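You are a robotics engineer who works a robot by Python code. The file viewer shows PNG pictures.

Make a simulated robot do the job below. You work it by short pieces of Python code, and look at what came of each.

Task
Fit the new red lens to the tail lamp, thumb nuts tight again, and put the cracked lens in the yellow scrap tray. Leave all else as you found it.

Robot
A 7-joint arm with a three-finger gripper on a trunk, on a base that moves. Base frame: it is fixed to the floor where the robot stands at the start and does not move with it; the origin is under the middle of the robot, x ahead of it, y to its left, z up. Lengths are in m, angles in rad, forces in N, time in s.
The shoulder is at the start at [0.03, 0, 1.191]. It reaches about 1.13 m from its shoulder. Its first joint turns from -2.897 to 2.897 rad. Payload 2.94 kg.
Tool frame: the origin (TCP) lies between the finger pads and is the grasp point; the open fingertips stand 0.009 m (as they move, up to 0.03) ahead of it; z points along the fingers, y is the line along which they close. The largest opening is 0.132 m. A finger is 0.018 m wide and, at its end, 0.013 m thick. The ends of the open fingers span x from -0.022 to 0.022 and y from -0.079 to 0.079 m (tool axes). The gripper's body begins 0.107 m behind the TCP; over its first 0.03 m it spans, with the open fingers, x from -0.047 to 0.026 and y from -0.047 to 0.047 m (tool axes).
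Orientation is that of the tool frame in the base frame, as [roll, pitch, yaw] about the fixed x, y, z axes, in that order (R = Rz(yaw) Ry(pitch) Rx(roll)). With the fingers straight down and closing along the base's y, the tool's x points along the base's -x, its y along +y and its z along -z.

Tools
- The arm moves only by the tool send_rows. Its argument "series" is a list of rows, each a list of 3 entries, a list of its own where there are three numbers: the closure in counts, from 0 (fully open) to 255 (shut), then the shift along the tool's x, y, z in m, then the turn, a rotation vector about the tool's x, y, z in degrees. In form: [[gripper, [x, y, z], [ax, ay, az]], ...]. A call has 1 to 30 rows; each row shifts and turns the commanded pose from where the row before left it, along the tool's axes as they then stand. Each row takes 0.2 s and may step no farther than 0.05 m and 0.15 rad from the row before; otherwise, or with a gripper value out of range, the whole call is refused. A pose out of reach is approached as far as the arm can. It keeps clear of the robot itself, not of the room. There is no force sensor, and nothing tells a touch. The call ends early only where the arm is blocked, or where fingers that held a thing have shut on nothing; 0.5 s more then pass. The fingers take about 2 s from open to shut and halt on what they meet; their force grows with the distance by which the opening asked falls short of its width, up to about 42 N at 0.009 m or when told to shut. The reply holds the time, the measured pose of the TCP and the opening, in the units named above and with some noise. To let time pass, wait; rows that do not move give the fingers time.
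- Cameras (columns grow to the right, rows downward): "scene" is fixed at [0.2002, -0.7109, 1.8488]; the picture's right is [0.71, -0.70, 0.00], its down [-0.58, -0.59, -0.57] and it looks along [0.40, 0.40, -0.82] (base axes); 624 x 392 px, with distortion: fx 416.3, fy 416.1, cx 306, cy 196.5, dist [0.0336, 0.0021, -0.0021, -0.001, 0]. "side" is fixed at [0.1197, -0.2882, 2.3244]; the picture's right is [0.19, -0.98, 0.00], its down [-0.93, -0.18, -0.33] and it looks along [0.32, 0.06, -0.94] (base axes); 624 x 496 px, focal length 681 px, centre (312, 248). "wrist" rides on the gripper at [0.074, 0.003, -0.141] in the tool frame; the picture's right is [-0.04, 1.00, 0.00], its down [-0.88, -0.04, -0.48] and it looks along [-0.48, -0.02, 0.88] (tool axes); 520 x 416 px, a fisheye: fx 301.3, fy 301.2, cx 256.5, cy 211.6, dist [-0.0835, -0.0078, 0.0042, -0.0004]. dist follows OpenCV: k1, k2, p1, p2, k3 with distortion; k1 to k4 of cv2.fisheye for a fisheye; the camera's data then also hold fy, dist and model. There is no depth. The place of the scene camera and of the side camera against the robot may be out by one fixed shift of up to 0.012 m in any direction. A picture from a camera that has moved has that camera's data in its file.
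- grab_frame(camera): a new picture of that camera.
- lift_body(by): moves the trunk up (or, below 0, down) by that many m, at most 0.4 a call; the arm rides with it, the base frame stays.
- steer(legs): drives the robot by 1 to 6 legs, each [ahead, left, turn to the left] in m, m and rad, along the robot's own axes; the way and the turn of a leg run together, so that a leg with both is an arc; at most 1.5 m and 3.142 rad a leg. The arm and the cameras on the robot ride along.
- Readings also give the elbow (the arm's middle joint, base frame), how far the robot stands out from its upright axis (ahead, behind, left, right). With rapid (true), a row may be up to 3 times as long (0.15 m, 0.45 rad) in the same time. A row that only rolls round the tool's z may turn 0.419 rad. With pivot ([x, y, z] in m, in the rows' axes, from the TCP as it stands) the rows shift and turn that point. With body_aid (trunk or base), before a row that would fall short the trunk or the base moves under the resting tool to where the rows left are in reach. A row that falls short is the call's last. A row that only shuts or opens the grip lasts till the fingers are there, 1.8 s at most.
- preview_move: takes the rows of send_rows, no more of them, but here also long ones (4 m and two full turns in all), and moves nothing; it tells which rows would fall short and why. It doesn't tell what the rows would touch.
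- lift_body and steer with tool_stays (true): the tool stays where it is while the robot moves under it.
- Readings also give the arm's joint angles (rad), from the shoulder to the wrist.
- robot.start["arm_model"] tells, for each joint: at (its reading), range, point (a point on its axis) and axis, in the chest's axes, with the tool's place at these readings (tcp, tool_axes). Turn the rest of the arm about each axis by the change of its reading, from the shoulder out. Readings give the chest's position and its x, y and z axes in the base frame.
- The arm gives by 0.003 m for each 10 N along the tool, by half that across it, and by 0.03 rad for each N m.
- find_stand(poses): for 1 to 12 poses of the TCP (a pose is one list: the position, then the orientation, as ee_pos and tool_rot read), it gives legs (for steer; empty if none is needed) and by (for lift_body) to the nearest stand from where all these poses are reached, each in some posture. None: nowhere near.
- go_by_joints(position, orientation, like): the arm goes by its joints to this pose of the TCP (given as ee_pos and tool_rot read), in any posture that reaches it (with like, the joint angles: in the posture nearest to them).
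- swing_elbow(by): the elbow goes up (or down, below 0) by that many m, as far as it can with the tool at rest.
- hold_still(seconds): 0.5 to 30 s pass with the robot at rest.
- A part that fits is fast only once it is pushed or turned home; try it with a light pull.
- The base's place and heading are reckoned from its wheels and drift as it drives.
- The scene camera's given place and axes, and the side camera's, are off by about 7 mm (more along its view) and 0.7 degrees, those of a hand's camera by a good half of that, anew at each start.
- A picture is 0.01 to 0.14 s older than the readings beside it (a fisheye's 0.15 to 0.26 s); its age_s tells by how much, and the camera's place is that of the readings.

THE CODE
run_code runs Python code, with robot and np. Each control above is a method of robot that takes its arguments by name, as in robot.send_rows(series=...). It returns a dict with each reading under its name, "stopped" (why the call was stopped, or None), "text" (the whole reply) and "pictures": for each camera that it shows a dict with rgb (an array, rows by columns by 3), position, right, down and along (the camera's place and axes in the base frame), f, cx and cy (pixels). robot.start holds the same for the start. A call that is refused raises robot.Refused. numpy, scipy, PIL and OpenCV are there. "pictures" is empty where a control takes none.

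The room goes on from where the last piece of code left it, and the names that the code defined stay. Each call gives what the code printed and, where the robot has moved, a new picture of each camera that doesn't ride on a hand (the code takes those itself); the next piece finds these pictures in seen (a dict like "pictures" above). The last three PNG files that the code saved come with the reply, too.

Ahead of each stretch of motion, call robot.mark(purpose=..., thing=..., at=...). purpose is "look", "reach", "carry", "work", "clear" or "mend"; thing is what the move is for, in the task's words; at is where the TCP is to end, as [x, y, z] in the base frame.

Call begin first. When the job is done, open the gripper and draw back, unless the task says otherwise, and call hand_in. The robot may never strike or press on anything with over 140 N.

Request:
begin()

```text
The code runs in /workdir/runs/start0.
t: 0.0
ee_pos: [0.2919, -0.3606, 1.1152]
tool_rot: [3.139, -0.002, 3.141]
width: 0.132
joint angles: [0.946, -0.119, 0.482, 1.873, 0.0, 0.904, -0.946]
elbow: [0.085, -0.0724, 1.6051]
trunk travel left (down, up): [-0.255, 0.285]
robot x, y, heading: [-0.0004, -0.0023, 0.003]
stands out: [0.355, 0.27, 0.27, 0.449]
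chest position: [0.003, -0.0013, 1.191]
chest axes: [[1.0, 0.0, -0.0021], [0.0, 1.0, 0.0013], [0.0021, -0.0013, 1.0]]
at 0 s; pictures: scene, side
```

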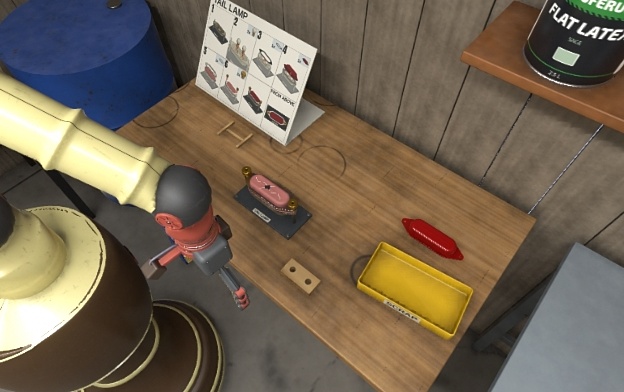

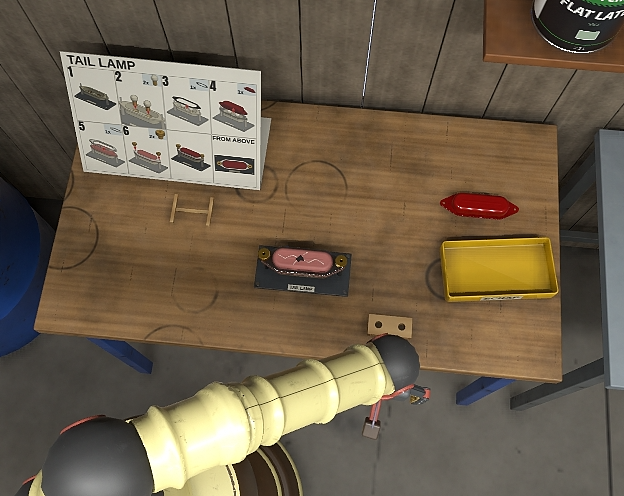

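```python
from PIL import Image
import cv2
print(robot.start.keys())
print(robot.start['arm_model'])
P=robot.start['pictures']
for k,v in P.items(): print(k,{a:b for a,b in v.items() if a!='rgb'})
def crop(rgb,box,s,name):
    im=Image.fromarray(rgb).crop(box); im=im.resize((im.width*s,im.height*s),Image.LANCZOS); im.save(name)
crop(P['side']['rgb'],(50,40,280,200),5,'a.png')
crop(P['side']['rgb'],(230,220,430,350),6,'b.png')
crop(P['scene']['rgb'],(190,0,340,150),7,'c.png')
```

```text
dict_keys(['stopped', 'text', 't', 'ee_pos', 'tool_rot', 'width', 'joint angles', 'elbow', 'trunk travel left (down, up)', 'robot x, y, heading', 'stands out', 'chest position', 'chest axes', 'pictures', 'arm_model'])
{'at': [0.94544, -0.11833, 0.48171, 1.87256, 0.00087, 0.90478, -0.94597], 'range': [[-2.86234, 2.86234], [-1.46608, 2.05949], [-0.45379, 1.65806], [0.03491, 2.56563], [-2.86234, 2.86234], [-2.00713, 2.00713], [-3.00197, 3.00197]], 'point': [[0.0279, 0.0013, -0.1769], [0.0275, 0.0015, 0.0011], [0.0116, 0.0232, 0.2231], [0.0805, -0.0725, 0.4176], [0.1564, -0.1776, 0.3691], [0.2861, -0.3569, 0.1963], [0.2863, -0.357, 0.1263]], 'axis': [[0.0021, -0.0013, -1.0], [0.8108, 0.5854, 0.0009], [0.8108, 0.5854, 0.0009], [0.8108, 0.5854, 0.0009], [0.4619, -0.6387, -0.6154], [0.811, 0.585, 0.0016], [0.0031, -0.0016, -1.0]], 'slides': [False, False, False, False, False, False, False], 'tcp': [0.2869, -0.3574, -0.0717], 'tool_axes': [[-1.0, -0.0001, -0.0031], [0.0, 1.0, -0.0016], [0.0031, -0.0016, -1.0]]}
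scene {'position': array([ 0.2002, -0.7109,  1.8488]), 'right': array([ 0.7135, -0.7006,  0.    ]), 'down': array([-0.5771, -0.5877, -0.567 ]), 'along': array([ 0.3973,  0.4045, -0.8237]), 'f': 416.3, 'cx': 306.0, 'cy': 196.5, 'fy': 416.1, 'dist': array([ 0.0336,  0.0021, -0.0021, -0.001 ,  0.    ]), 'model': 'radial', 'age_s': 0.069}
wrist {'position': array([ 0.2183, -0.3579,  1.2562]), 'right': array([0.0431, 0.9991, 0.0014]), 'down': array([ 0.8786, -0.0385,  0.4761]), 'along': array([ 0.4757, -0.0192, -0.8794]), 'f': 301.3, 'cx': 256.5, 'cy': 211.6, 'fy': 301.2, 'dist': array([-0.0835, -0.0078,  0.0042, -0.0004]), 'model': 'fisheye', 'age_s': 0.198}
side {'position': array([ 0.1197, -0.2882,  2.3244]), 'right': array([ 0.1897, -0.9818,  0.    ]), 'down': array([-0.9269, -0.1791, -0.3298]), 'along': array([ 0.3238,  0.0626, -0.9441]), 'f': 681.4, 'cx': 312.0, 'cy': 248.0, 'age_s': 0.089}
at 0 s; pictures: a.png, b.png, c.png
```

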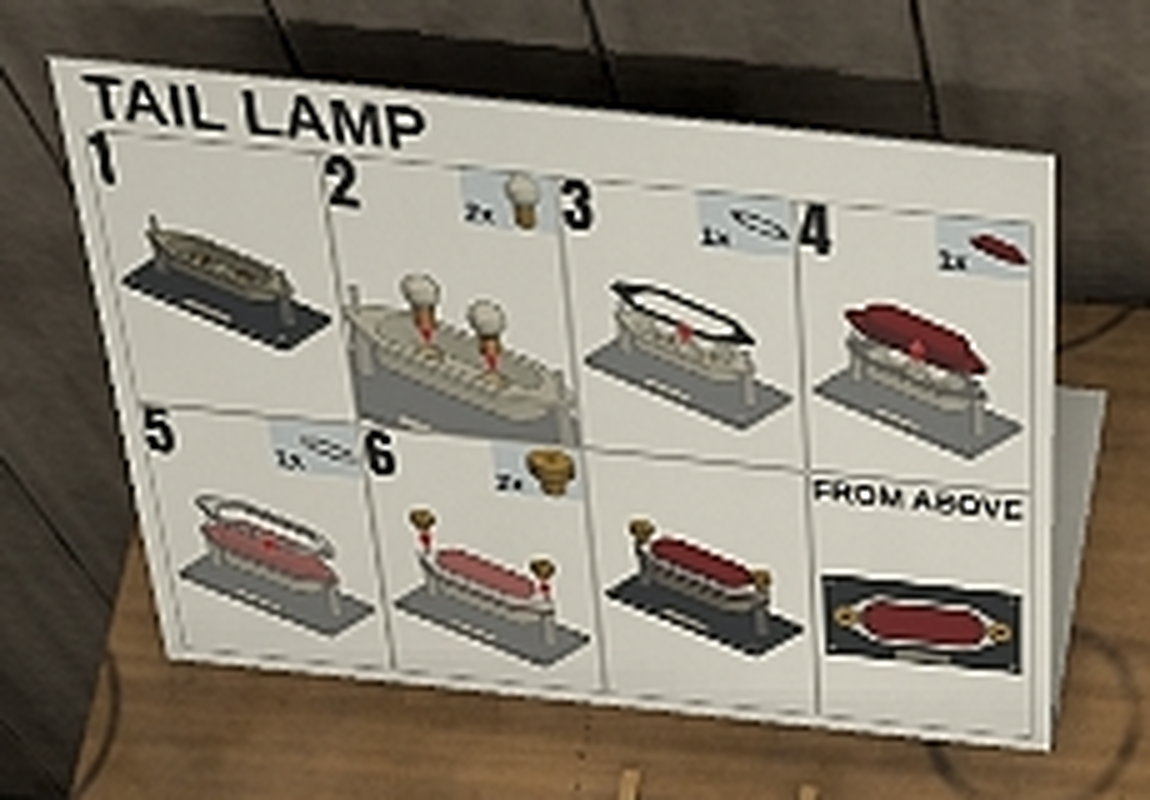

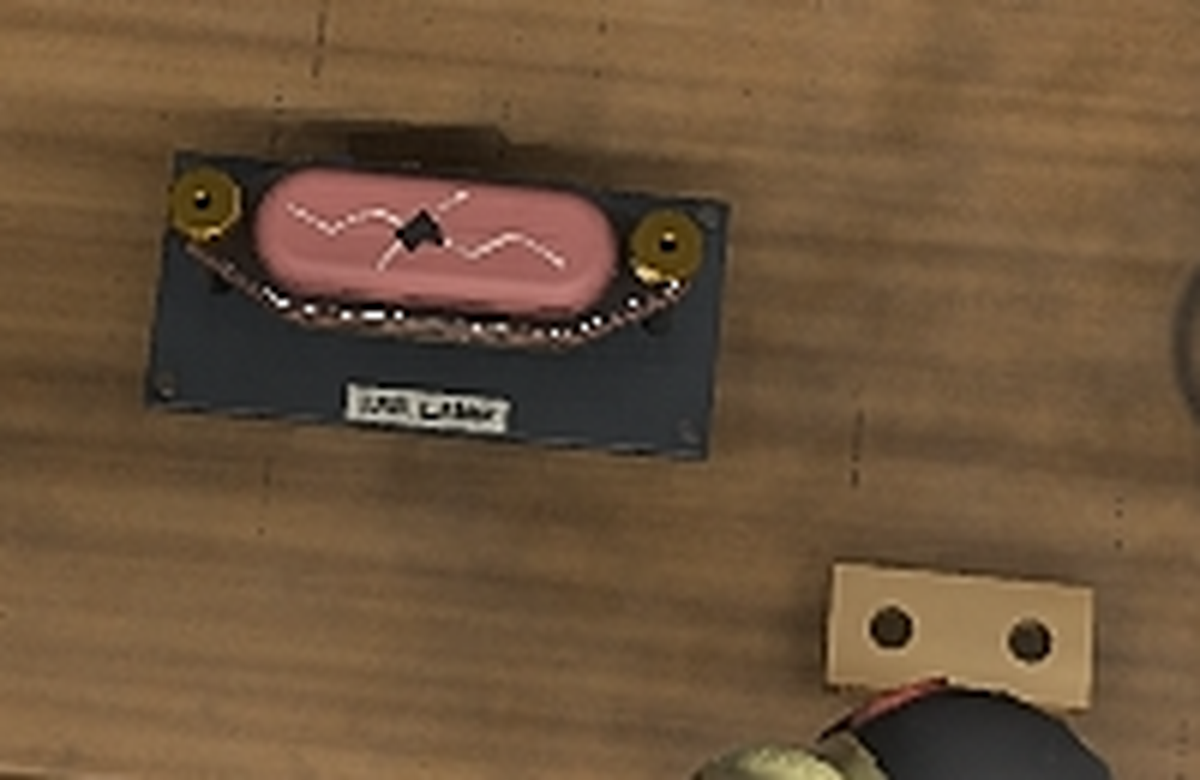

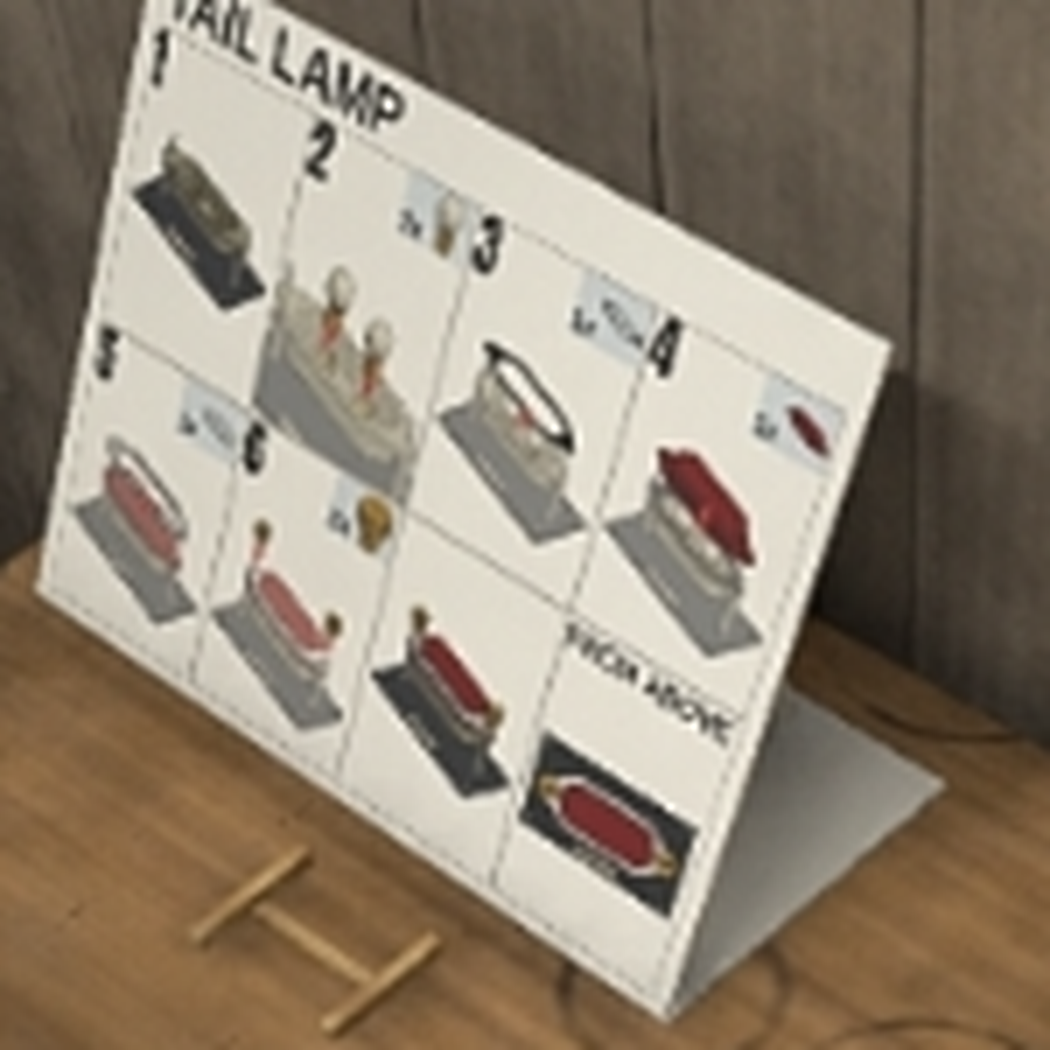

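```python
def avg(cam,n=8):
    fr=[robot.grab_frame(camera=cam) for i in range(n)]
    p=dict(fr[-1]['pictures'][cam]); p['rgb']=np.mean([f['pictures'][cam]['rgb'].astype(float) for f in fr],0).round().astype(np.uint8)
    return p
S0={c:avg(c) for c in ['scene','side','wrist']}
crop(S0['scene']['rgb'],(210,110,340,300),6,'a.png')
crop(S0['scene']['rgb'],(345,200,485,345),7,'b.png')
crop(S0['wrist']['rgb'],(0,0,520,416),2,'c.png')
print(robot.grab_frame(camera='side')['text'])
```

```text
taken
at 0 s; pictures: a.png, b.png, c.png
```

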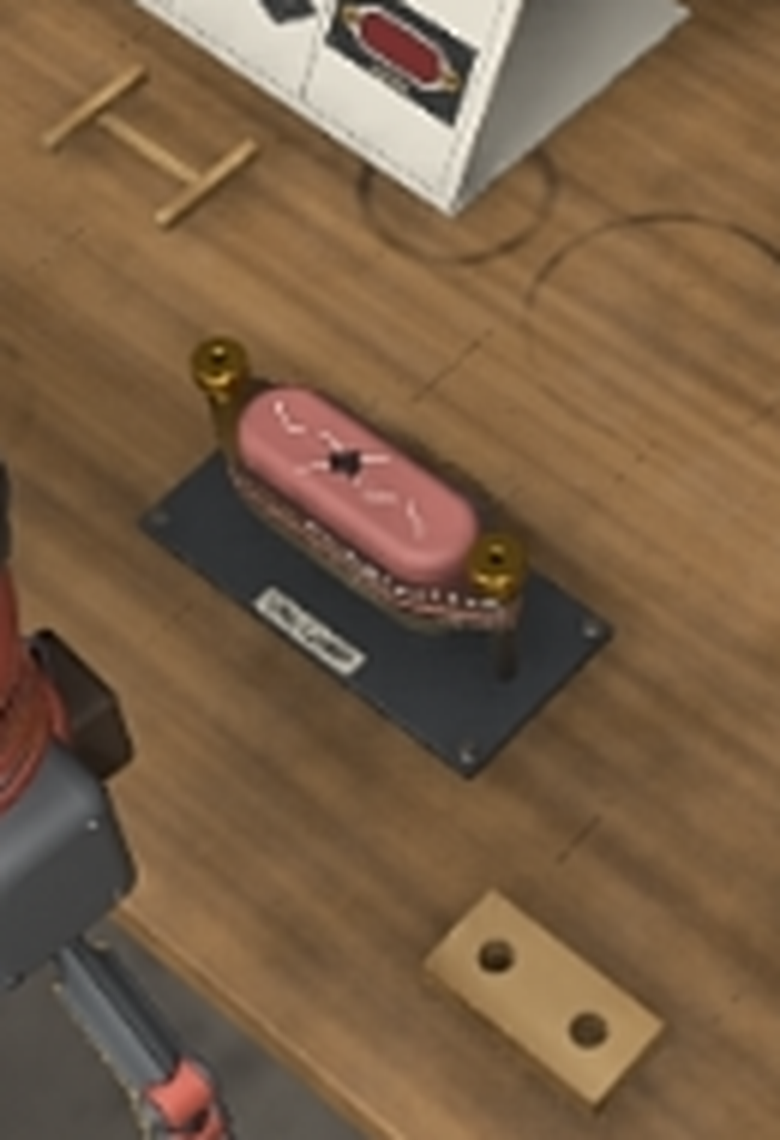

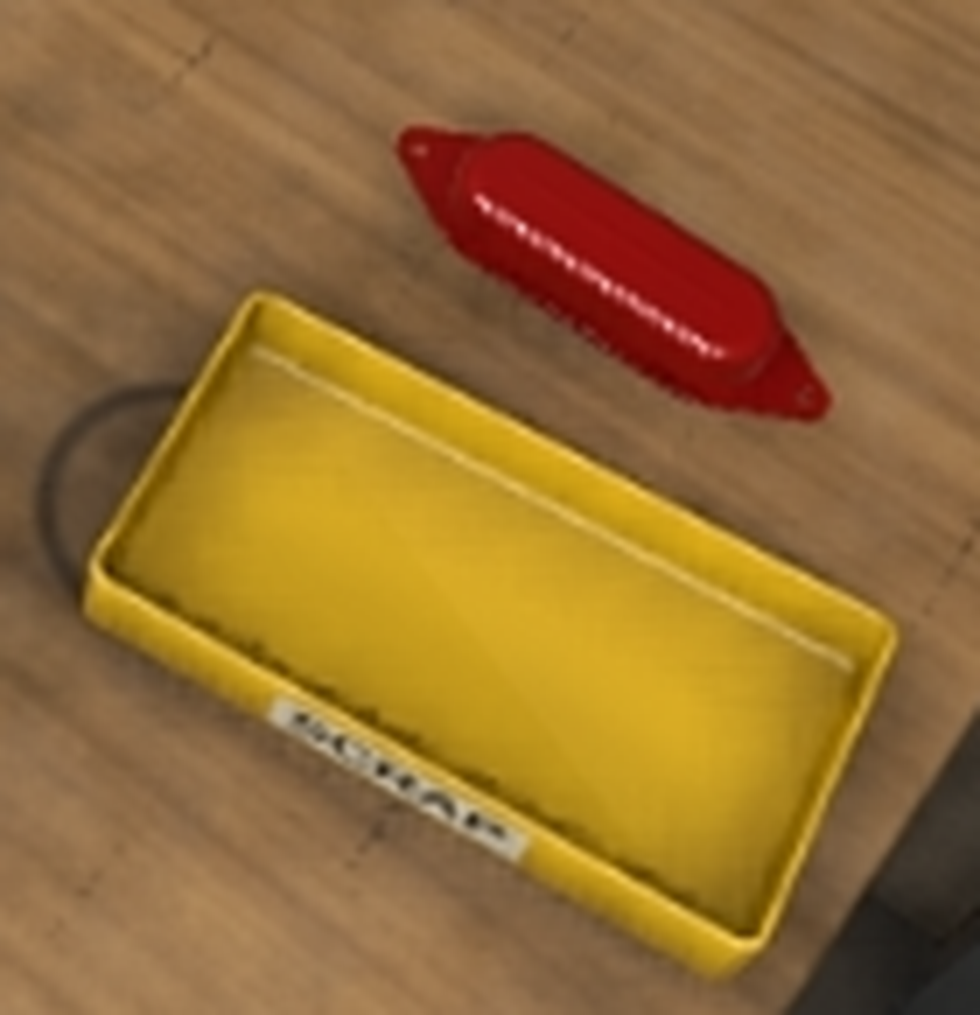

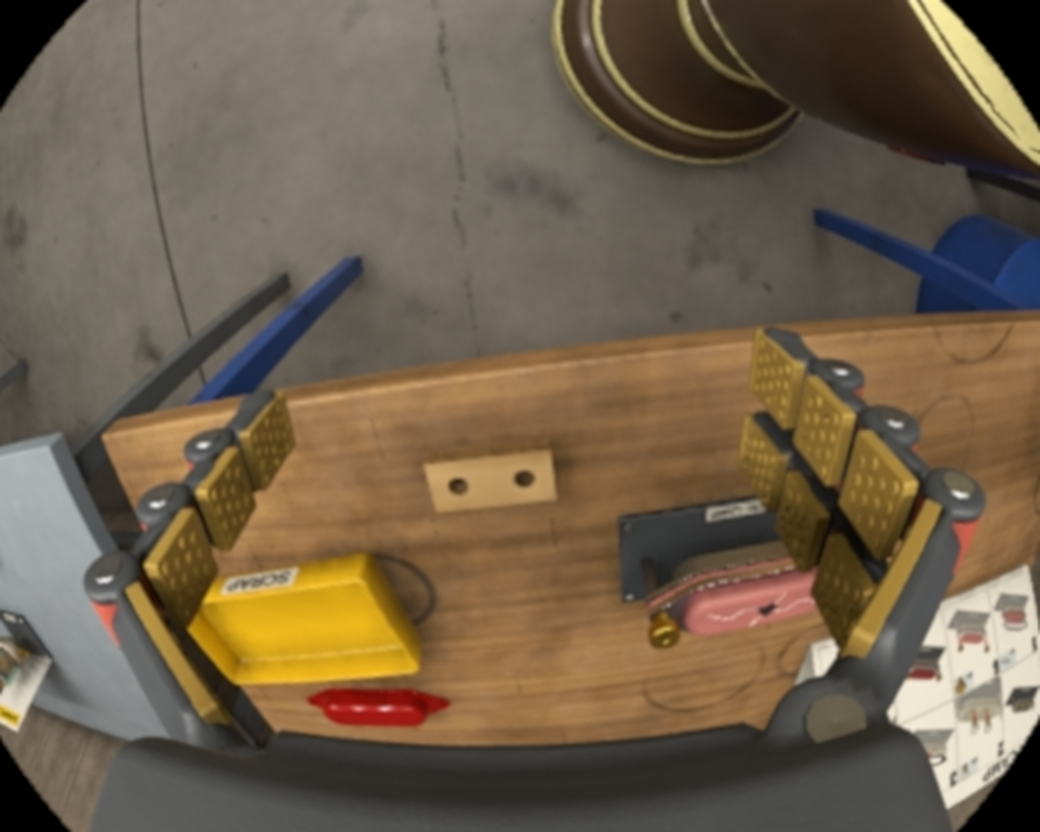

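```python
from scipy.spatial.transform import Rotation as Rot
from scipy.optimize import least_squares
def K(p): return np.array([[p['f'],0,p['cx']],[0,p.get('fy',p['f']),p['cy']],[0,0,1.]])
def Rc(p):
    M=np.array([p['right'],p['down'],p['along']],float); u,s,vt=np.linalg.svd(M); return u@vt
def proj(p,X):
    X=np.atleast_2d(np.array(X,float)); c=(X-p['position'])@Rc(p).T
    if p.get('model')=='fisheye':
        uv=cv2.fisheye.projectPoints(c.reshape(-1,1,3),np.zeros(3),np.zeros(3),K(p),np.array(p['dist'],float))[0]
    else:
        uv=cv2.projectPoints(c.reshape(-1,1,3),np.zeros(3),np.zeros(3),K(p),np.array(p.get('dist',np.zeros(5)),float))[0]
    return uv.reshape(-1,2)
def ray(p,uv):
    a=np.array(uv,float).reshape(-1,1,2)
    if p.get('model')=='fisheye': n=cv2.fisheye.undistortPoints(a,K(p),np.array(p['dist'],float))
    else: n=cv2.undistortPoints(a,K(p),np.array(p.get('dist',np.zeros(5)),float))
    n=n.reshape(-1,2); d=np.c_[n,np.ones(len(n))]@Rc(p); d/=np.linalg.norm(d,axis=1)[:,None]
    return d[0] if np.ndim(uv)==1 else d
def onz(p,uv,z):
    d=ray(p,uv); 
    if d.ndim==1: return p['position']+d*(z-p['position'][2])/d[2]
    return p['position']+d*((z-p['position'][2])/d[:,2])[:,None]
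def tri(obs):
    A=np.zeros((3,3));b=np.zeros(3)
    for p,uv in obs:
        d=ray(p,uv);M=np.eye(3)-np.outer(d,d);A+=M;b+=M@p['position']
    X=np.linalg.solve(A,b)
    return X,[np.round(proj(p,X)[0]-uv,1) for p,uv in obs]
np.set_printoptions(precision=4,suppress=True,linewidth=150)
def U(x,y,box,s): return np.array([box[0]+x/s-0.5,box[1]+y/s-0.5])
sc=lambda x,y:U(x,y,(210,110),6); sd=lambda x,y:U(x,y,(230,220),6); wr=lambda x,y:U(x,y,(0,0),2)
feats={'nutL':[sc(219,358),sd(202,201),None],'nutR':[sc(496,558),sd(667,244),wr(663,636)],
'holeL':[sc(495,957),sd(891,627),wr(524,479)],'holeR':[sc(588,1029),sd(1029,641),wr(458,486)],
'plateNR':[sc(470,776),sd(707,459),wr(619,517)],'plateFR':[sc(611,630),sd(729,202),wr(623,602)],'plateNL':[sc(139,520),sd(146,405),None],
'crack':[sc(345,462),sd(420,231),wr(767,609)]}
for k,v in feats.items():
    o=[(S0[c],u) for c,u in zip(['scene','side','wrist'],v) if u is not None]
    print(k,tri(o[:2]),tri(o) if len(o)>2 else '')
crop(S0['side']['rgb'],(420,170,580,320),6,'a.png')
crop(S0['side']['rgb'],(150,170,250,250),10,'b.png')
crop(S0['wrist']['rgb'],(290,230,420,340),8,'c.png')
```

```text
nutL (array([ 0.5642, -0.1004,  0.9657]), [array([-2.6,  1.9]), array([ 1.5, -3.9])]) 
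nutR (array([ 0.5801, -0.264 ,  0.9631]), [array([-2.7,  1.9]), array([ 1.5, -3.7])]) (array([ 0.5839, -0.2586,  0.9496]), [array([-2.9,  2.7]), array([-0.9, -3.8]), array([-2.6,  1.7])])
holeL (array([ 0.4803, -0.3668,  0.875 ]), [array([-2.3,  1.9]), array([ 1. , -3.3])]) (array([ 0.4829, -0.3636,  0.8621]), [array([-2.3,  2.6]), array([-0.8, -3.4]), array([-1.7,  1.2])])
holeR (array([ 0.4855, -0.4169,  0.8738]), [array([-2.5,  2.1]), array([ 1.1, -3.5])]) (array([ 0.488 , -0.415 ,  0.8613]), [array([-2.3,  2.9]), array([-0.3, -3.5]), array([-0.8,  1.2])])
plateNR (array([ 0.5342, -0.2911,  0.8639]), [array([-2.7,  2.1]), array([ 1.4, -3.9])]) (array([ 0.5376, -0.2853,  0.8481]), [array([-3. ,  2.8]), array([-1.3, -3.9]), array([-2.9,  1.8])])
plateFR (array([ 0.6323, -0.2823,  0.8681]), [array([-2.4,  1.8]), array([ 1.4, -3.4])]) (array([ 0.6365, -0.2764,  0.8549]), [array([-2.9,  2.1]), array([-1.1, -3.6]), array([-3.1,  1.1])])
plateNL (array([ 0.5137, -0.0836,  0.8706]), [array([-2.7,  2.1]), array([ 1.3, -4.1])]) 
crack (array([ 0.5707, -0.1771,  0.956 ]), [array([-2.6,  1.9]), array([ 1.4, -3.7])]) (array([ 0.5724, -0.1707,  0.9457]), [array([-3.4,  2.4]), array([-1.3, -3.4]), array([-3.7,  2.5])])
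at 0 s; pictures: a.png, b.png, c.png
```

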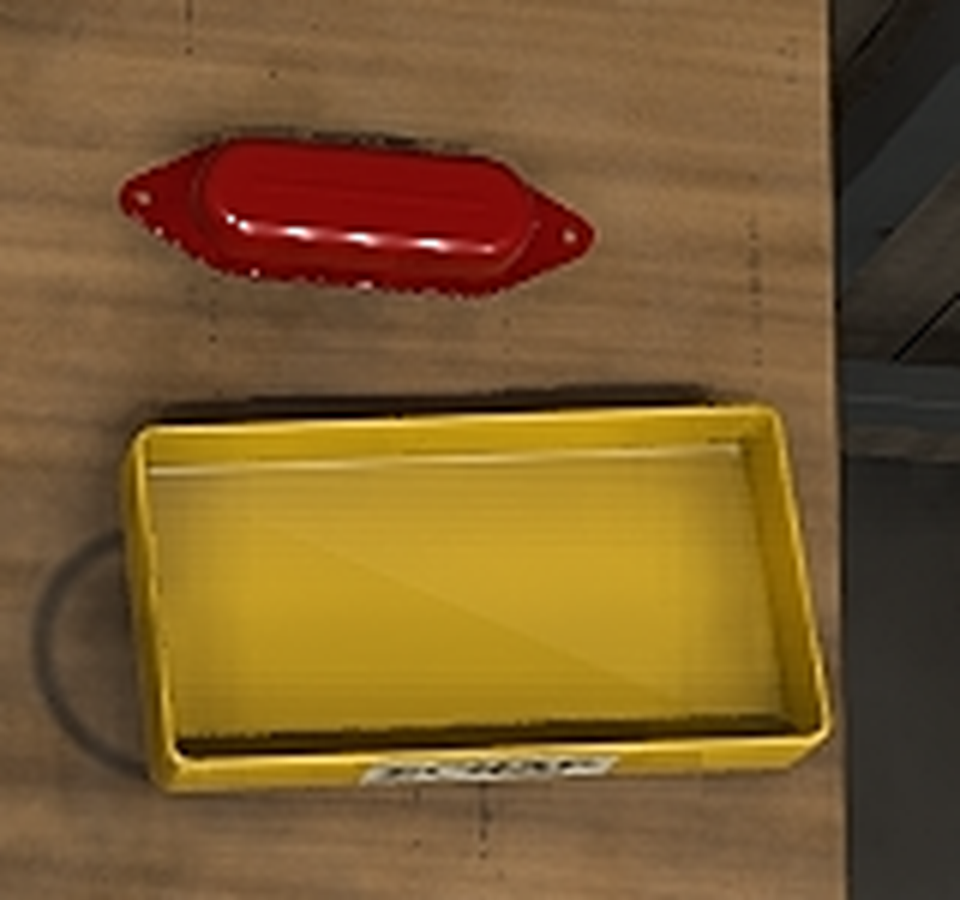

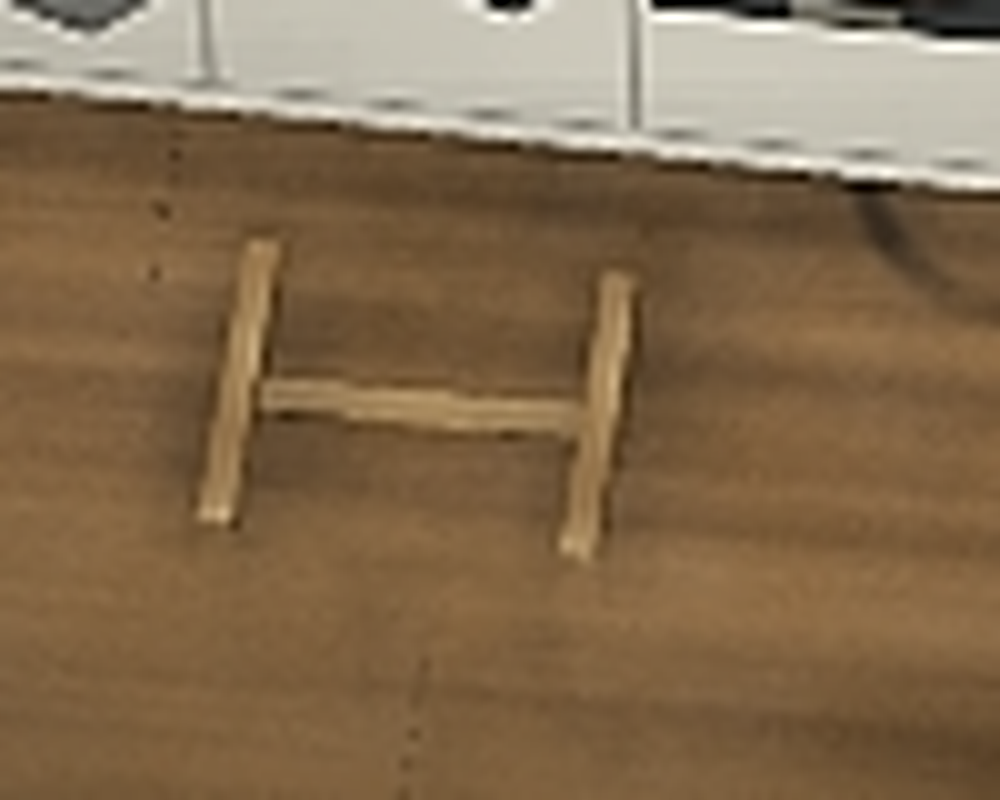

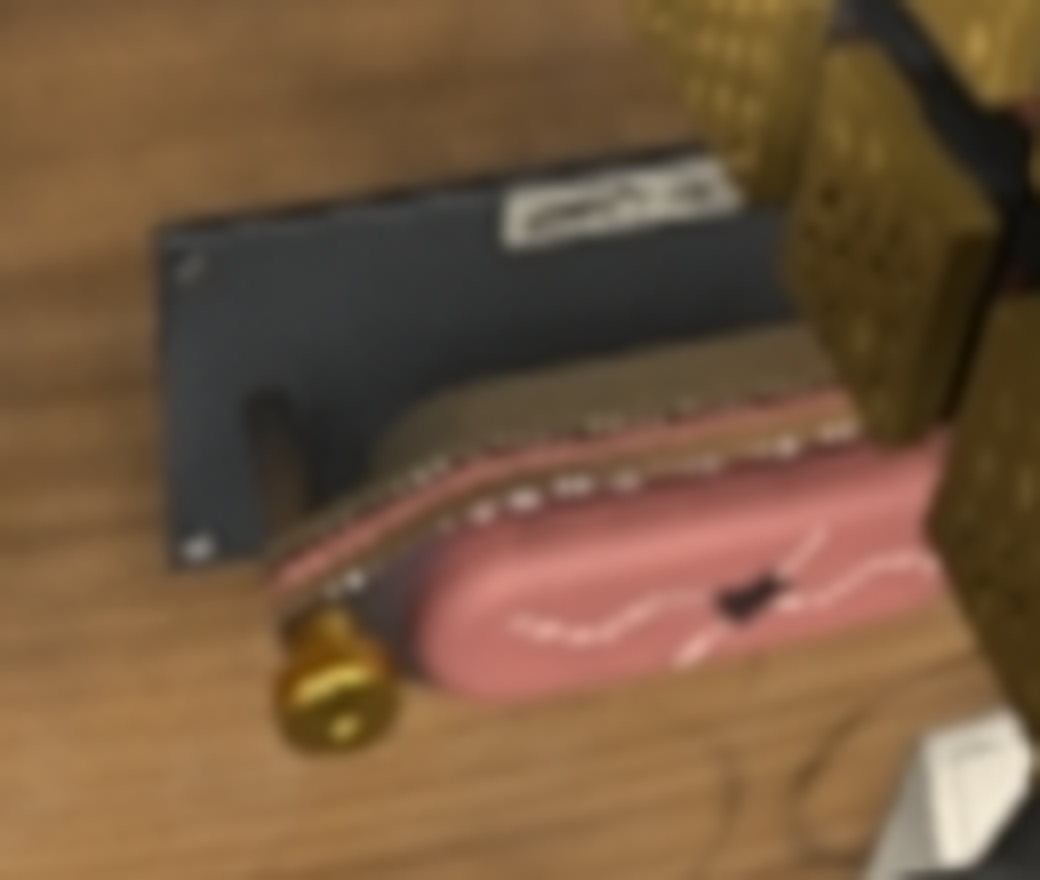

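```python
g=robot.grab_frame(camera='wrist'); print(g.keys())
for i in range(4):
    g=robot.grab_frame(camera='wrist'); p=g['pictures']['wrist']; print(g.get('ee_pos'),g.get('tool_rot'),p['position'],p['right'],p['along'])
def Rof(r): return Rot.from_euler('xyz',r['tool_rot']).as_matrix()
RD=np.diag([-1.,1,-1])
def Ryaw(deg): return Rot.from_euler('z',deg,degrees=True).as_matrix()@RD
cmd={'p':np.array(robot.start['ee_pos'],float),'R':Rof(robot.start),'yaw':0.0,'g':0}
def rows_for(poses,start=None):
    p,R=(cmd['p'],cmd['R']) if start is None else start
    rows=[]
    for (q,Q,g) in poses:
        rows.append([int(round(g)),[float(x) for x in R.T@(q-p)],[float(x) for x in Rot.from_matrix(R.T@Q).as_rotvec(degrees=True)]]); p,R=q,Q
    return rows
def line(p0,y0,g0,p1,y1,g1,step=0.04,astep=8.0,n=None):
    p0=np.array(p0,float);p1=np.array(p1,float)
    if n is None: n=max(1,int(np.ceil(np.linalg.norm(p1-p0)/step-1e-9)),int(np.ceil(abs(y1-y0)/astep-1e-9)))
    return [(p0+(p1-p0)*i/n,y0+(y1-y0)*i/n,g0+(g1-g0)*i/n) for i in range(1,n+1)]
L=line(cmd['p'],0,0,[0.582,-0.26,1.04],-180,150)
r=robot.preview_move(series=rows_for([(p,Ryaw(y),g) for p,y,g in L])); print(r)
print(robot.find_stand(poses=[[0.58,-0.26,0.98,np.pi,0,np.pi],[0.82,-0.55,0.88,np.pi,0,np.pi/2],[0.68,0.08,0.88,np.pi,0,np.pi/2],[0.66,-0.6,0.88,np.pi,0,np.pi/2]]))
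sd2=lambda x,y:U(x,y,(420,170),6); sc2=lambda x,y:U(x,y,(345,200),7); sd3=lambda x,y:U(x,y,(150,170),10)
print(tri([(S0['side'],sd2(142,198)),(S0['scene'],sc2(420,150))]),tri([(S0['side'],sd2(570,237)),(S0['scene'],sc2(805,396))]))
```

```text
dict_keys(['stopped', 'text', 'taken', 'pictures'])
None None [ 0.2183 -0.3579  1.2562] [0.0431 0.9991 0.0014] [ 0.4757 -0.0192 -0.8794]
None None [ 0.2183 -0.3579  1.2562] [0.0431 0.9991 0.0014] [ 0.4757 -0.0192 -0.8794]
None None [ 0.2183 -0.3579  1.2562] [0.0431 0.9991 0.0014] [ 0.4757 -0.0192 -0.8794]
None None [ 0.2183 -0.3579  1.2562] [0.0431 0.9991 0.0014] [ 0.4757 -0.0192 -0.8794]
{'stopped': None, 'text': 'every row is in reach', 'every row is in reach': '', 'pictures': {}}
{'stopped': None, 'text': 'legs: [[0.15, -0.3, 0.0]]\nby: 0.0', 'legs': [[0.15, -0.3, 0.0]], 'by': 0.0, 'pictures': {}}
(array([ 0.7982, -0.4737,  0.8666]), [array([ 2.5, -3.9]), array([-3.5,  1.9])]) (array([ 0.8114, -0.6382,  0.8712]), [array([ 3.1, -4. ]), array([-4.2,  1.9])])
at 0 s; pictures: scene, side
```

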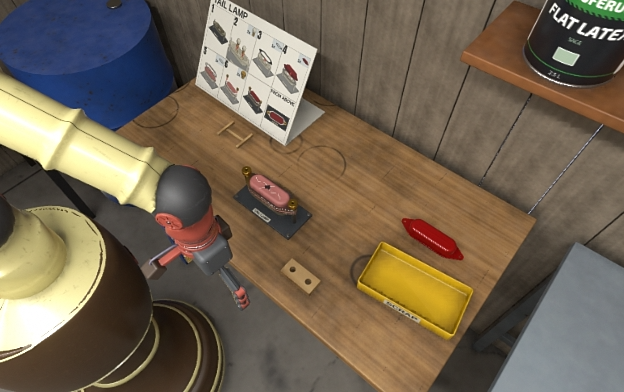

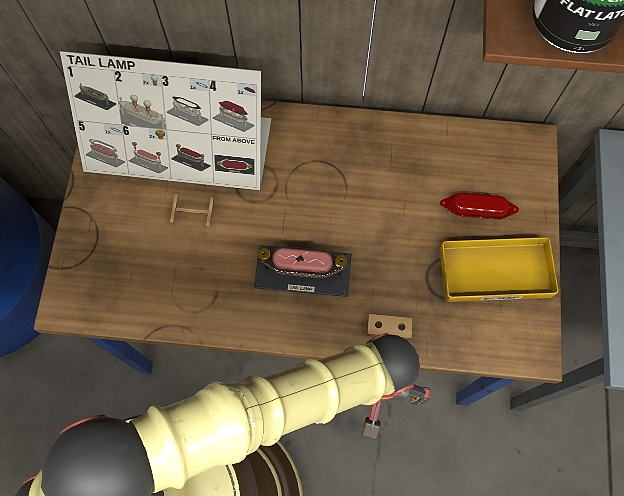

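```python
print(onz(S0['side'],[35,330],0.86),onz(S0['side'],[561,380],0.86))
robot.mark(purpose='reach',thing='thumb nut of the tail lamp',at=[0.342,-0.64,1.115])
r=robot.steer(legs=[[0.05,-0.28,0.0]]); print(r['text'])
V=[]
def snap(r,tag='',fixed=True):
    d={'r':{k:v for k,v in r.items() if k!='pictures'},'tag':tag,'wrist':avg('wrist',6),'cmd':dict(cmd)}
    if fixed:
        d['scene']=avg('scene',4); d['side']=avg('side',4)
    V.append(d); return d
cmd['p']=np.array(r['ee_pos'],float); cmd['R']=Rof(r)
d=snap(r,'stand'); crop(d['wrist']['rgb'],(0,0,520,416),2,'a.png')
print({a:b for a,b in d['scene'].items() if a!='rgb'})
```

```text
[0.3209 0.367  0.86  ] [ 0.43  -0.769  0.86 ]
t: 2.1
ee_pos: [0.3368, -0.6385, 1.1171]
tool_rot: [-3.141, -0.002, 3.132]
width: 0.132
joint angles: [0.942, -0.122, 0.482, 1.876, 0.0, 0.906, -0.942]
elbow: [0.1313, -0.3527, 1.6086]
trunk travel left (down, up): [-0.255, 0.285]
robot x, y, heading: [0.051, -0.2792, -0.011]
stands out: [0.354, 0.274, 0.27, 0.445]
chest position: [0.0504, -0.2783, 1.1898]
chest axes: [[1.0, -0.0091, -0.0015], [0.0091, 1.0, 0.0001], [0.0015, -0.0001, 1.0]]
{'position': array([ 0.2002, -0.7109,  1.8488]), 'right': array([ 0.7135, -0.7006,  0.    ]), 'down': array([-0.5771, -0.5877, -0.567 ]), 'along': array([ 0.3973,  0.4045, -0.8237]), 'f': 416.3, 'cx': 306.0, 'cy': 196.5, 'fy': 416.1, 'dist': array([ 0.0336,  0.0021, -0.0021, -0.001 ,  0.    ]), 'model': 'radial', 'age_s': 0.097}
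at 2 s; pictures: scene, side, a.png
```

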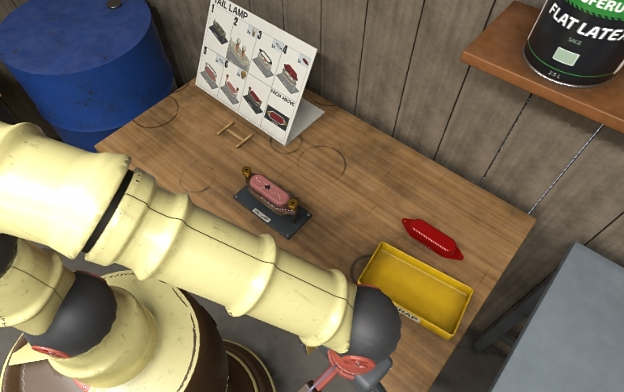

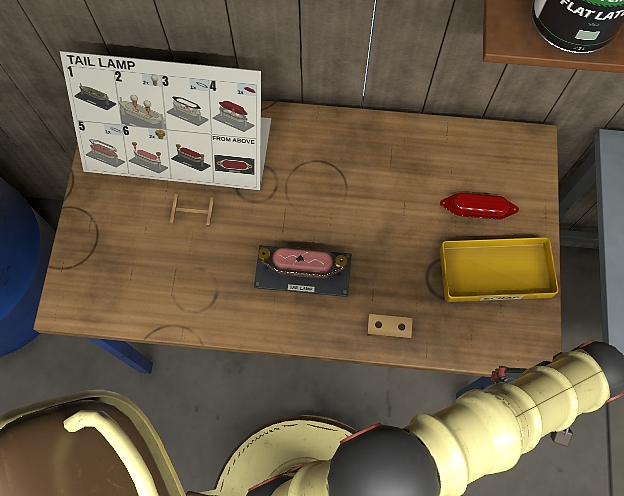

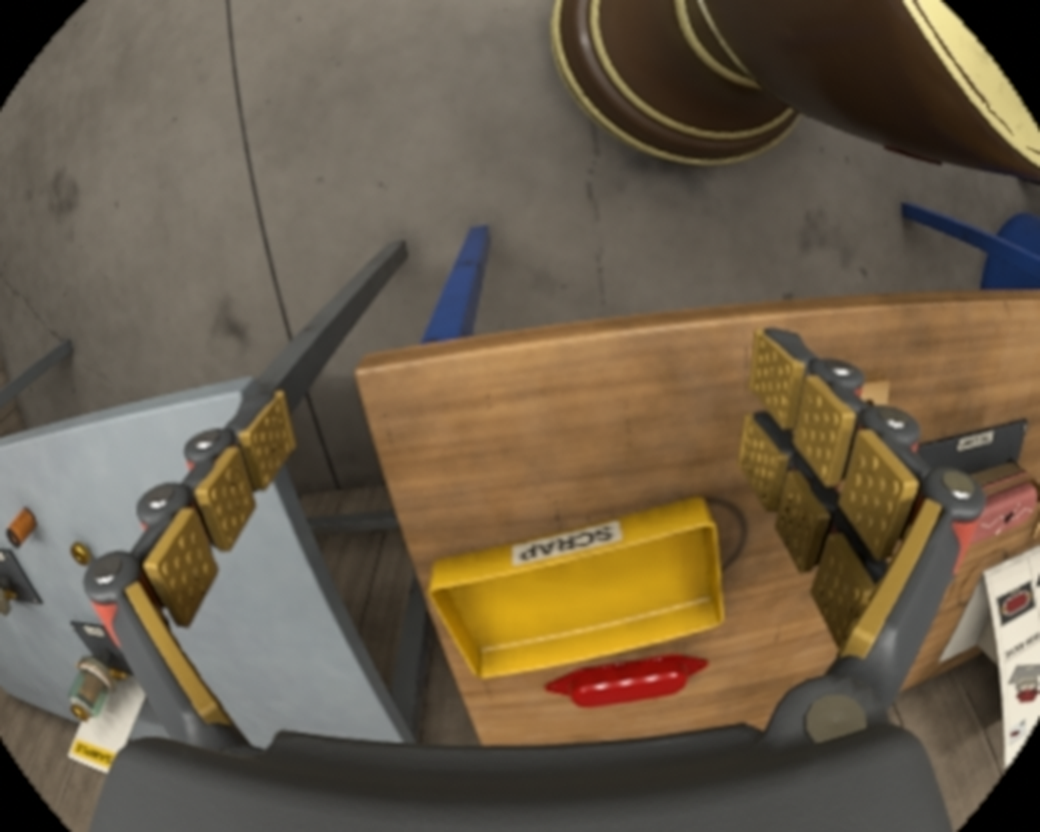

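```python
cmd['yaw']=np.degrees(3.132-np.pi)
last={}
def run(L,tilt=None,quiet=False):
    global last
    for i in range(0,len(L),30):
        ch=L[i:i+30]
        poses=[(np.array(p,float),Ryaw(y) if tilt is None else tilt@Ryaw(y),g) for p,y,g in ch]
        r=robot.send_rows(series=rows_for(poses)); last=r
        cmd.update(p=poses[-1][0],R=poses[-1][1],yaw=ch[-1][1],g=ch[-1][2])
        e=np.array(r['ee_pos'])-cmd['p']; er=Rot.from_matrix(Rof(r)@cmd['R'].T).as_rotvec(degrees=True)
        if not quiet: print('t',r['t'],'pos',r['ee_pos'],'err mm',np.round(e*1000,1),'rot err',np.round(er,2),'w',r['width'],'q',r['joint angles'],'stopped',r['stopped'])
        if r['stopped']: print(r['text']); raise RuntimeError('stopped')
    return r
def to(p=None,yaw=None,g=None,**k):
    return line(cmd['p'],cmd['yaw'],cmd['g'],cmd['p'] if p is None else p,cmd['yaw'] if yaw is None else yaw,cmd['g'] if g is None else g,**k)
robot.mark(purpose='reach',thing='right thumb nut',at=[0.582,-0.26,1.04])
L=to([0.582,-0.26,1.04],-160,0,n=20)
L=[(p,y,0 if i<16 else 140) for i,(p,y,g) in enumerate(L)]
ims=[]
for a,b in [(0,8),(8,12),(12,16),(16,20)]:
    r=run(L[a:b]); d=snap(r,'in%d'%b); ims.append(d['wrist']['rgb'])
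print(r['text'])
Image.fromarray(np.vstack([np.hstack(ims[:2]),np.hstack(ims[2:])])).resize((1560,1248),Image.LANCZOS).save('a.png')
```

```text
t 4.9 pos [0.4355, -0.4902, 1.0851] err mm [ 0.6 -3.1 -1.2] rot err [ 0.27 -0.29  0.07] w 0.132 q [0.532, -0.166, 0.525, 1.962, 0.009, 0.819, 0.574] stopped None
t 6.1 pos [0.4836, -0.4129, 1.0701] err mm [-0.3 -1.5 -0.7] rot err [-0.16  0.11  0.1 ] w 0.132 q [0.316, -0.126, 0.538, 1.937, 0.0, 0.791, 1.354] stopped None
t 7.4 pos [0.5341, -0.3334, 1.0546] err mm [ 1.1  2.3 -0.8] rot err [ 0.02  0.03 -0.09] w 0.132 q [0.117, -0.044, 0.545, 1.864, 0.0, 0.775, 2.112] stopped None
t 9.7 pos [0.5806, -0.2615, 1.0374] err mm [-1.4 -1.5 -2.6] rot err [ 0.13 -0.08  0.23] w 0.0598 q [-0.04, 0.065, 0.541, 1.758, 0.005, 0.773, 2.817] stopped None
t: 9.7
ee_pos: [0.5806, -0.2615, 1.0374]
tool_rot: [-3.14, -0.002, 0.353]
width: 0.0598
joint angles: [-0.04, 0.065, 0.541, 1.758, 0.005, 0.773, 2.817]
elbow: [0.2553, -0.2739, 1.5739]
joints allow a turn about the tool's z of: [0.175, -5.76]
trunk travel left (down, up): [-0.255, 0.285]
robot x, y, heading: [0.051, -0.2788, -0.011]
stands out: [0.624, 0.273, 0.27, 0.27]
chest position: [0.0537, -0.2767, 1.1902]
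chest axes: [[1.0, -0.009, -0.004], [0.009, 1.0, -0.001], [0.004, 0.001, 1.0]]
at 10 s; pictures: scene, side, a.png
```

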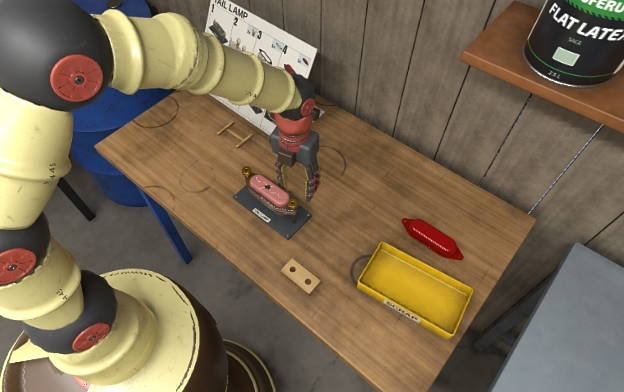

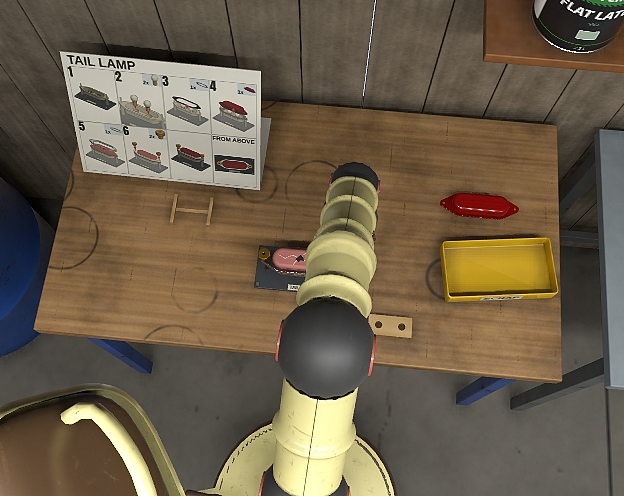

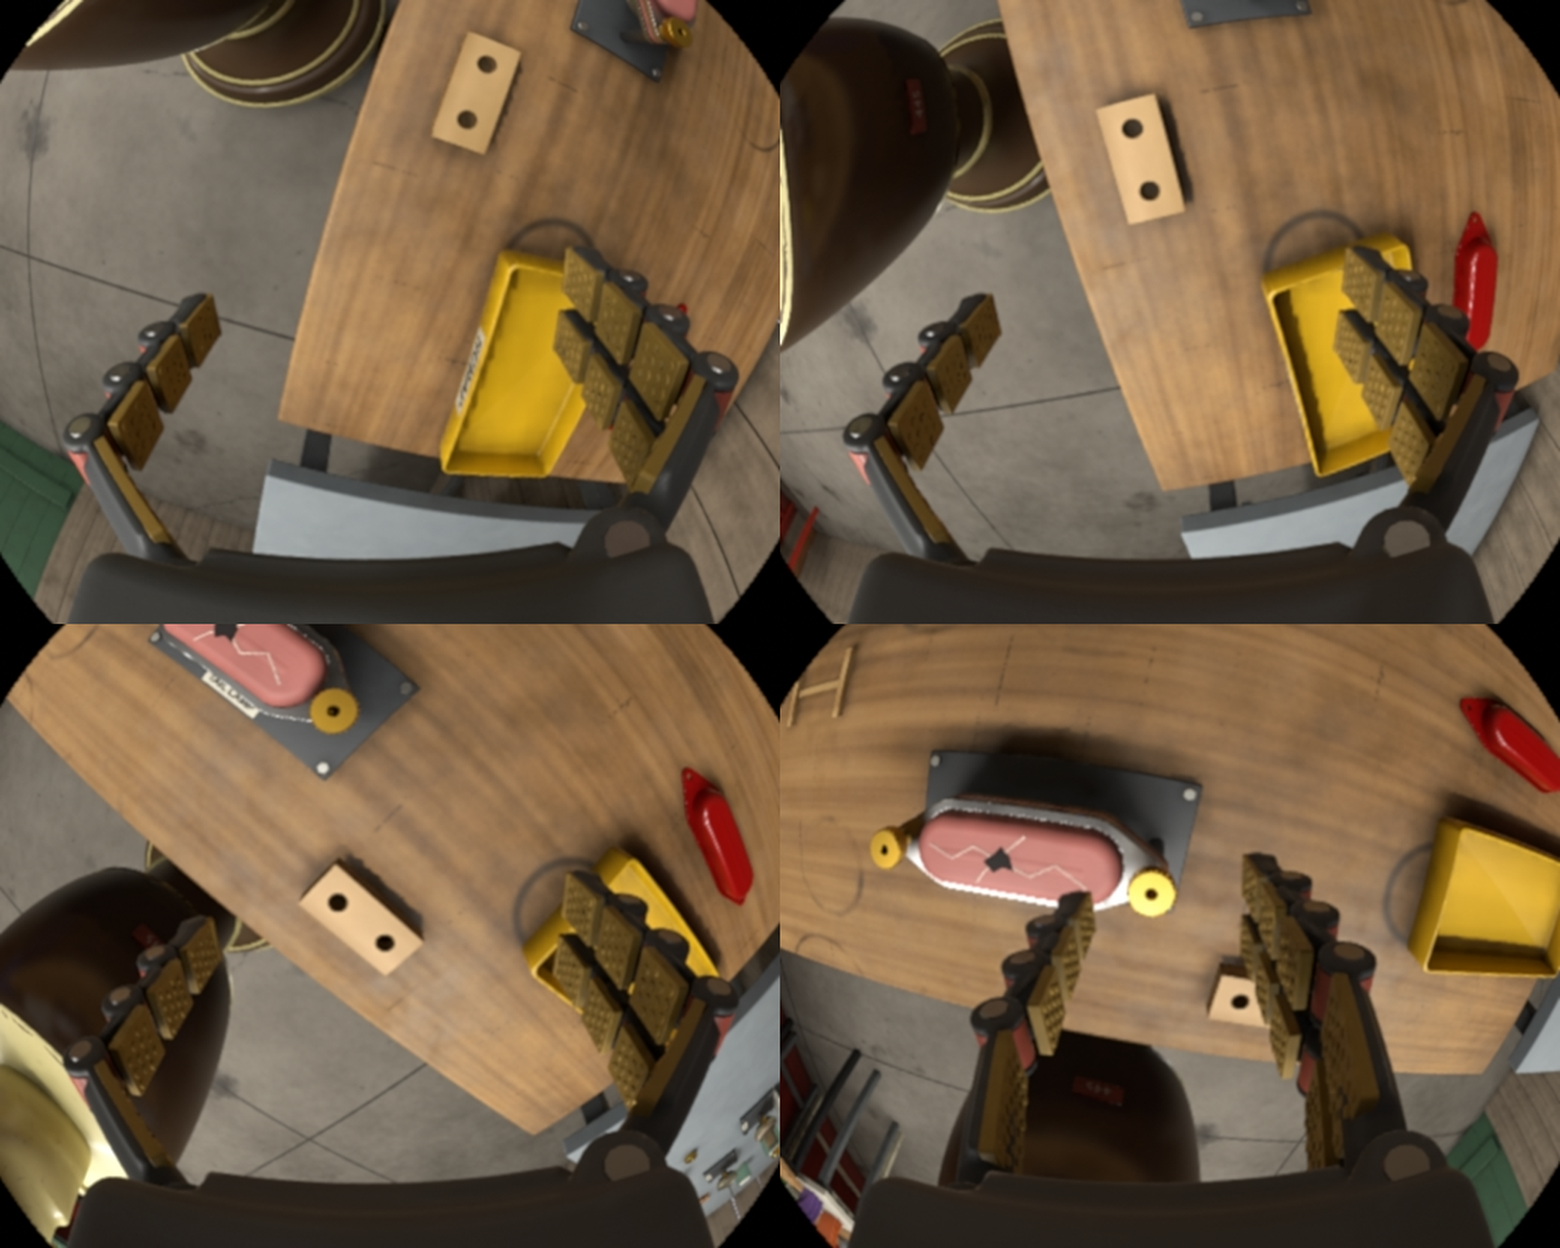

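```python
from PIL import ImageDraw
for d in V:
    p=d['wrist']; R=Rof(d['r']); print(d['tag'],R.T@(p['position']-d['r']['ee_pos']),Rc(p)@R)
def blob(rgb,uv,rad,sign,ch=None,it=4):
    g=rgb.astype(float).mean(2) if ch is None else rgb.astype(float)@np.array(ch,float)
    g=(g*sign).astype(np.float32); uv=np.array(uv,float); s=4
    for _ in range(it):
        n=int(rad*s); yy,xx=np.mgrid[-n:n+1,-n:n+1]/s
        pa=cv2.remap(g,(xx+uv[0]).astype(np.float32),(yy+uv[1]).astype(np.float32),cv2.INTER_CUBIC,borderMode=cv2.BORDER_REPLICATE)
        rr=np.hypot(xx,yy); m=rr<=rad; bg=np.median(pa[(rr>rad*0.85)&m]); pk=pa[rr<rad*0.7].max()
        w=np.clip((pa-bg)/(pk-bg+1e-9)-0.35,0,0.3)*m
        uv=uv+np.array([(w*xx).sum(),(w*yy).sum()])/(w.sum()+1e-9)
    return uv
def sheet(items,name,rad=14,s=7,cols=7):
    T=[]
    for rgb,uv,lab in items:
        n=rad*s; yy,xx=np.mgrid[-n:n+1,-n:n+1]/s
        pa=cv2.remap(rgb,(xx+uv[0]).astype(np.float32),(yy+uv[1]).astype(np.float32),cv2.INTER_CUBIC)
        im=Image.fromarray(pa); D=ImageDraw.Draw(im); D.line([n-6,n,n+6,n],fill=(0,255,0)); D.line([n,n-6,n,n+6],fill=(0,255,0)); D.text((2,2),lab,fill=(0,255,255)); T.append(np.array(im))
    while len(T)%cols: T.append(np.zeros_like(T[0]))
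    Image.fromarray(np.vstack([np.hstack(T[i:i+cols]) for i in range(0,len(T),cols)])).save(name)
def M(i,x,y): return np.array([(x-780*((i-1)%2))/1.5-0.5,(y-624*((i-1)//2))/1.5-0.5])
OBS={}
def img(v): return S0[v]['rgb'] if isinstance(v,str) else V[v]['wrist']['rgb']
def add(v,name,uv,rad=None,sign=-1,ch=None):
    OBS[(v,name)]=np.array(uv,float) if rad is None else blob(img(v),uv,rad,sign,ch)
for i,n,x,y,rad,sg in [(1,'holeL',486,64,9,-1),(1,'holeR',467,120,9,-1),(1,'sNR',581,27,5,1),(1,'sFR',655,72,4,1),(1,'nutR',677,33,3,-1),(1,'tabNR',279,419,None,0),
 (2,'holeL',1132,128,10,-1),(2,'holeR',1150,190,10,-1),(2,'sNR',1197,16,6,1),(2,'sFR',1300,6,5,1),(2,'tabNR',1164,490,None,0),
 (3,'holeL',338,903,10,-1),(3,'holeR',385,943,10,-1),(3,'sNR',323,768,7,1),(3,'sFR',406,688,6,1),(3,'nutR',333,711,8,-1),(3,'tabNR',535,1134,None,0),(3,'sNL',157,636,4,1),(3,'crack',226,630,None,0),
 (4,'holeL',1240,1001,8,-1),(4,'sFR',1190,794,7,1),(4,'sFL',935,761,5,1),(4,'nutR',1151,894,8,-1),(4,'nutL',884,850,6,-1),(4,'crack',999,860,14,-1)]:
    add(i,n,M(i,x,y),rad,sg)
del OBS[(3,'crack')]
add(0,'tabNR',wr(358,370)); add(0,'crack',wr(1007,517),4,-1)
for n,a,b,rad,sg in [('nutL',sc(219,358),sd(202,201),2.5,-1),('nutR',sc(496,558),sd(667,244),2.5,-1),('holeL',sc(495,957),sd(891,627),5,-1),('holeR',sc(588,1029),sd(1029,641),5,-1),('crack',sc(345,462),sd(420,231),5,-1),
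  ('sNL',sc(160,518),sd(166,388),2,1),('sNR',sc(467,753),sd(688,435),2,1),('sFR',sc(591,629),sd(709,215),2,1)]:
    add('scene',n,a,rad,sg); add('side',n,b,rad if n[0]!='s' else None,sg)
add('scene','lensL',sc2(420,150));add('scene','lensR',sc2(805,396));add('side','lensL',sd2(142,198));add('side','lensR',sd2(570,237))
add('side','tabNR',[561,379]); add(2,'lensL',M(2,1475,220)); add(3,'lensL',M(3,689,777)); add(4,'lensL',M(4,1469,706))
sheet([(img(v),uv,'%s %s'%(v,n)) for (v,n),uv in OBS.items()],'a.png')
crop(V[4]['wrist']['rgb'],(40,60,400,320),4,'b.png')
crop(V[4]['scene']['rgb'],(225,120,345,250),8,'c.png')
```

```text
stand [ 0.0737  0.0047 -0.1402] [[-0.0419  0.9991 -0.0022]
 [-0.8774 -0.0379 -0.4783]
 [-0.478  -0.0181  0.8782]]
in8 [ 0.074   0.0045 -0.1418] [[-0.0438  0.999   0.0017]
 [-0.8782 -0.0376 -0.4769]
 [-0.4763 -0.0224  0.879 ]]
in12 [ 0.0731  0.0034 -0.1422] [[-0.0449  0.999  -0.0008]
 [-0.8797 -0.0399 -0.4739]
 [-0.4735 -0.0206  0.8806]]
in16 [ 0.0736  0.0035 -0.1408] [[-0.0439  0.999   0.0001]
 [-0.8769 -0.0385 -0.4792]
 [-0.4787 -0.0211  0.8777]]
in20 [ 0.0739  0.0031 -0.1428] [[-0.0422  0.9991  0.0011]
 [-0.8787 -0.0365 -0.4759]
 [-0.4754 -0.0211  0.8795]]
at 10 s; pictures: a.png, b.png, c.png
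```

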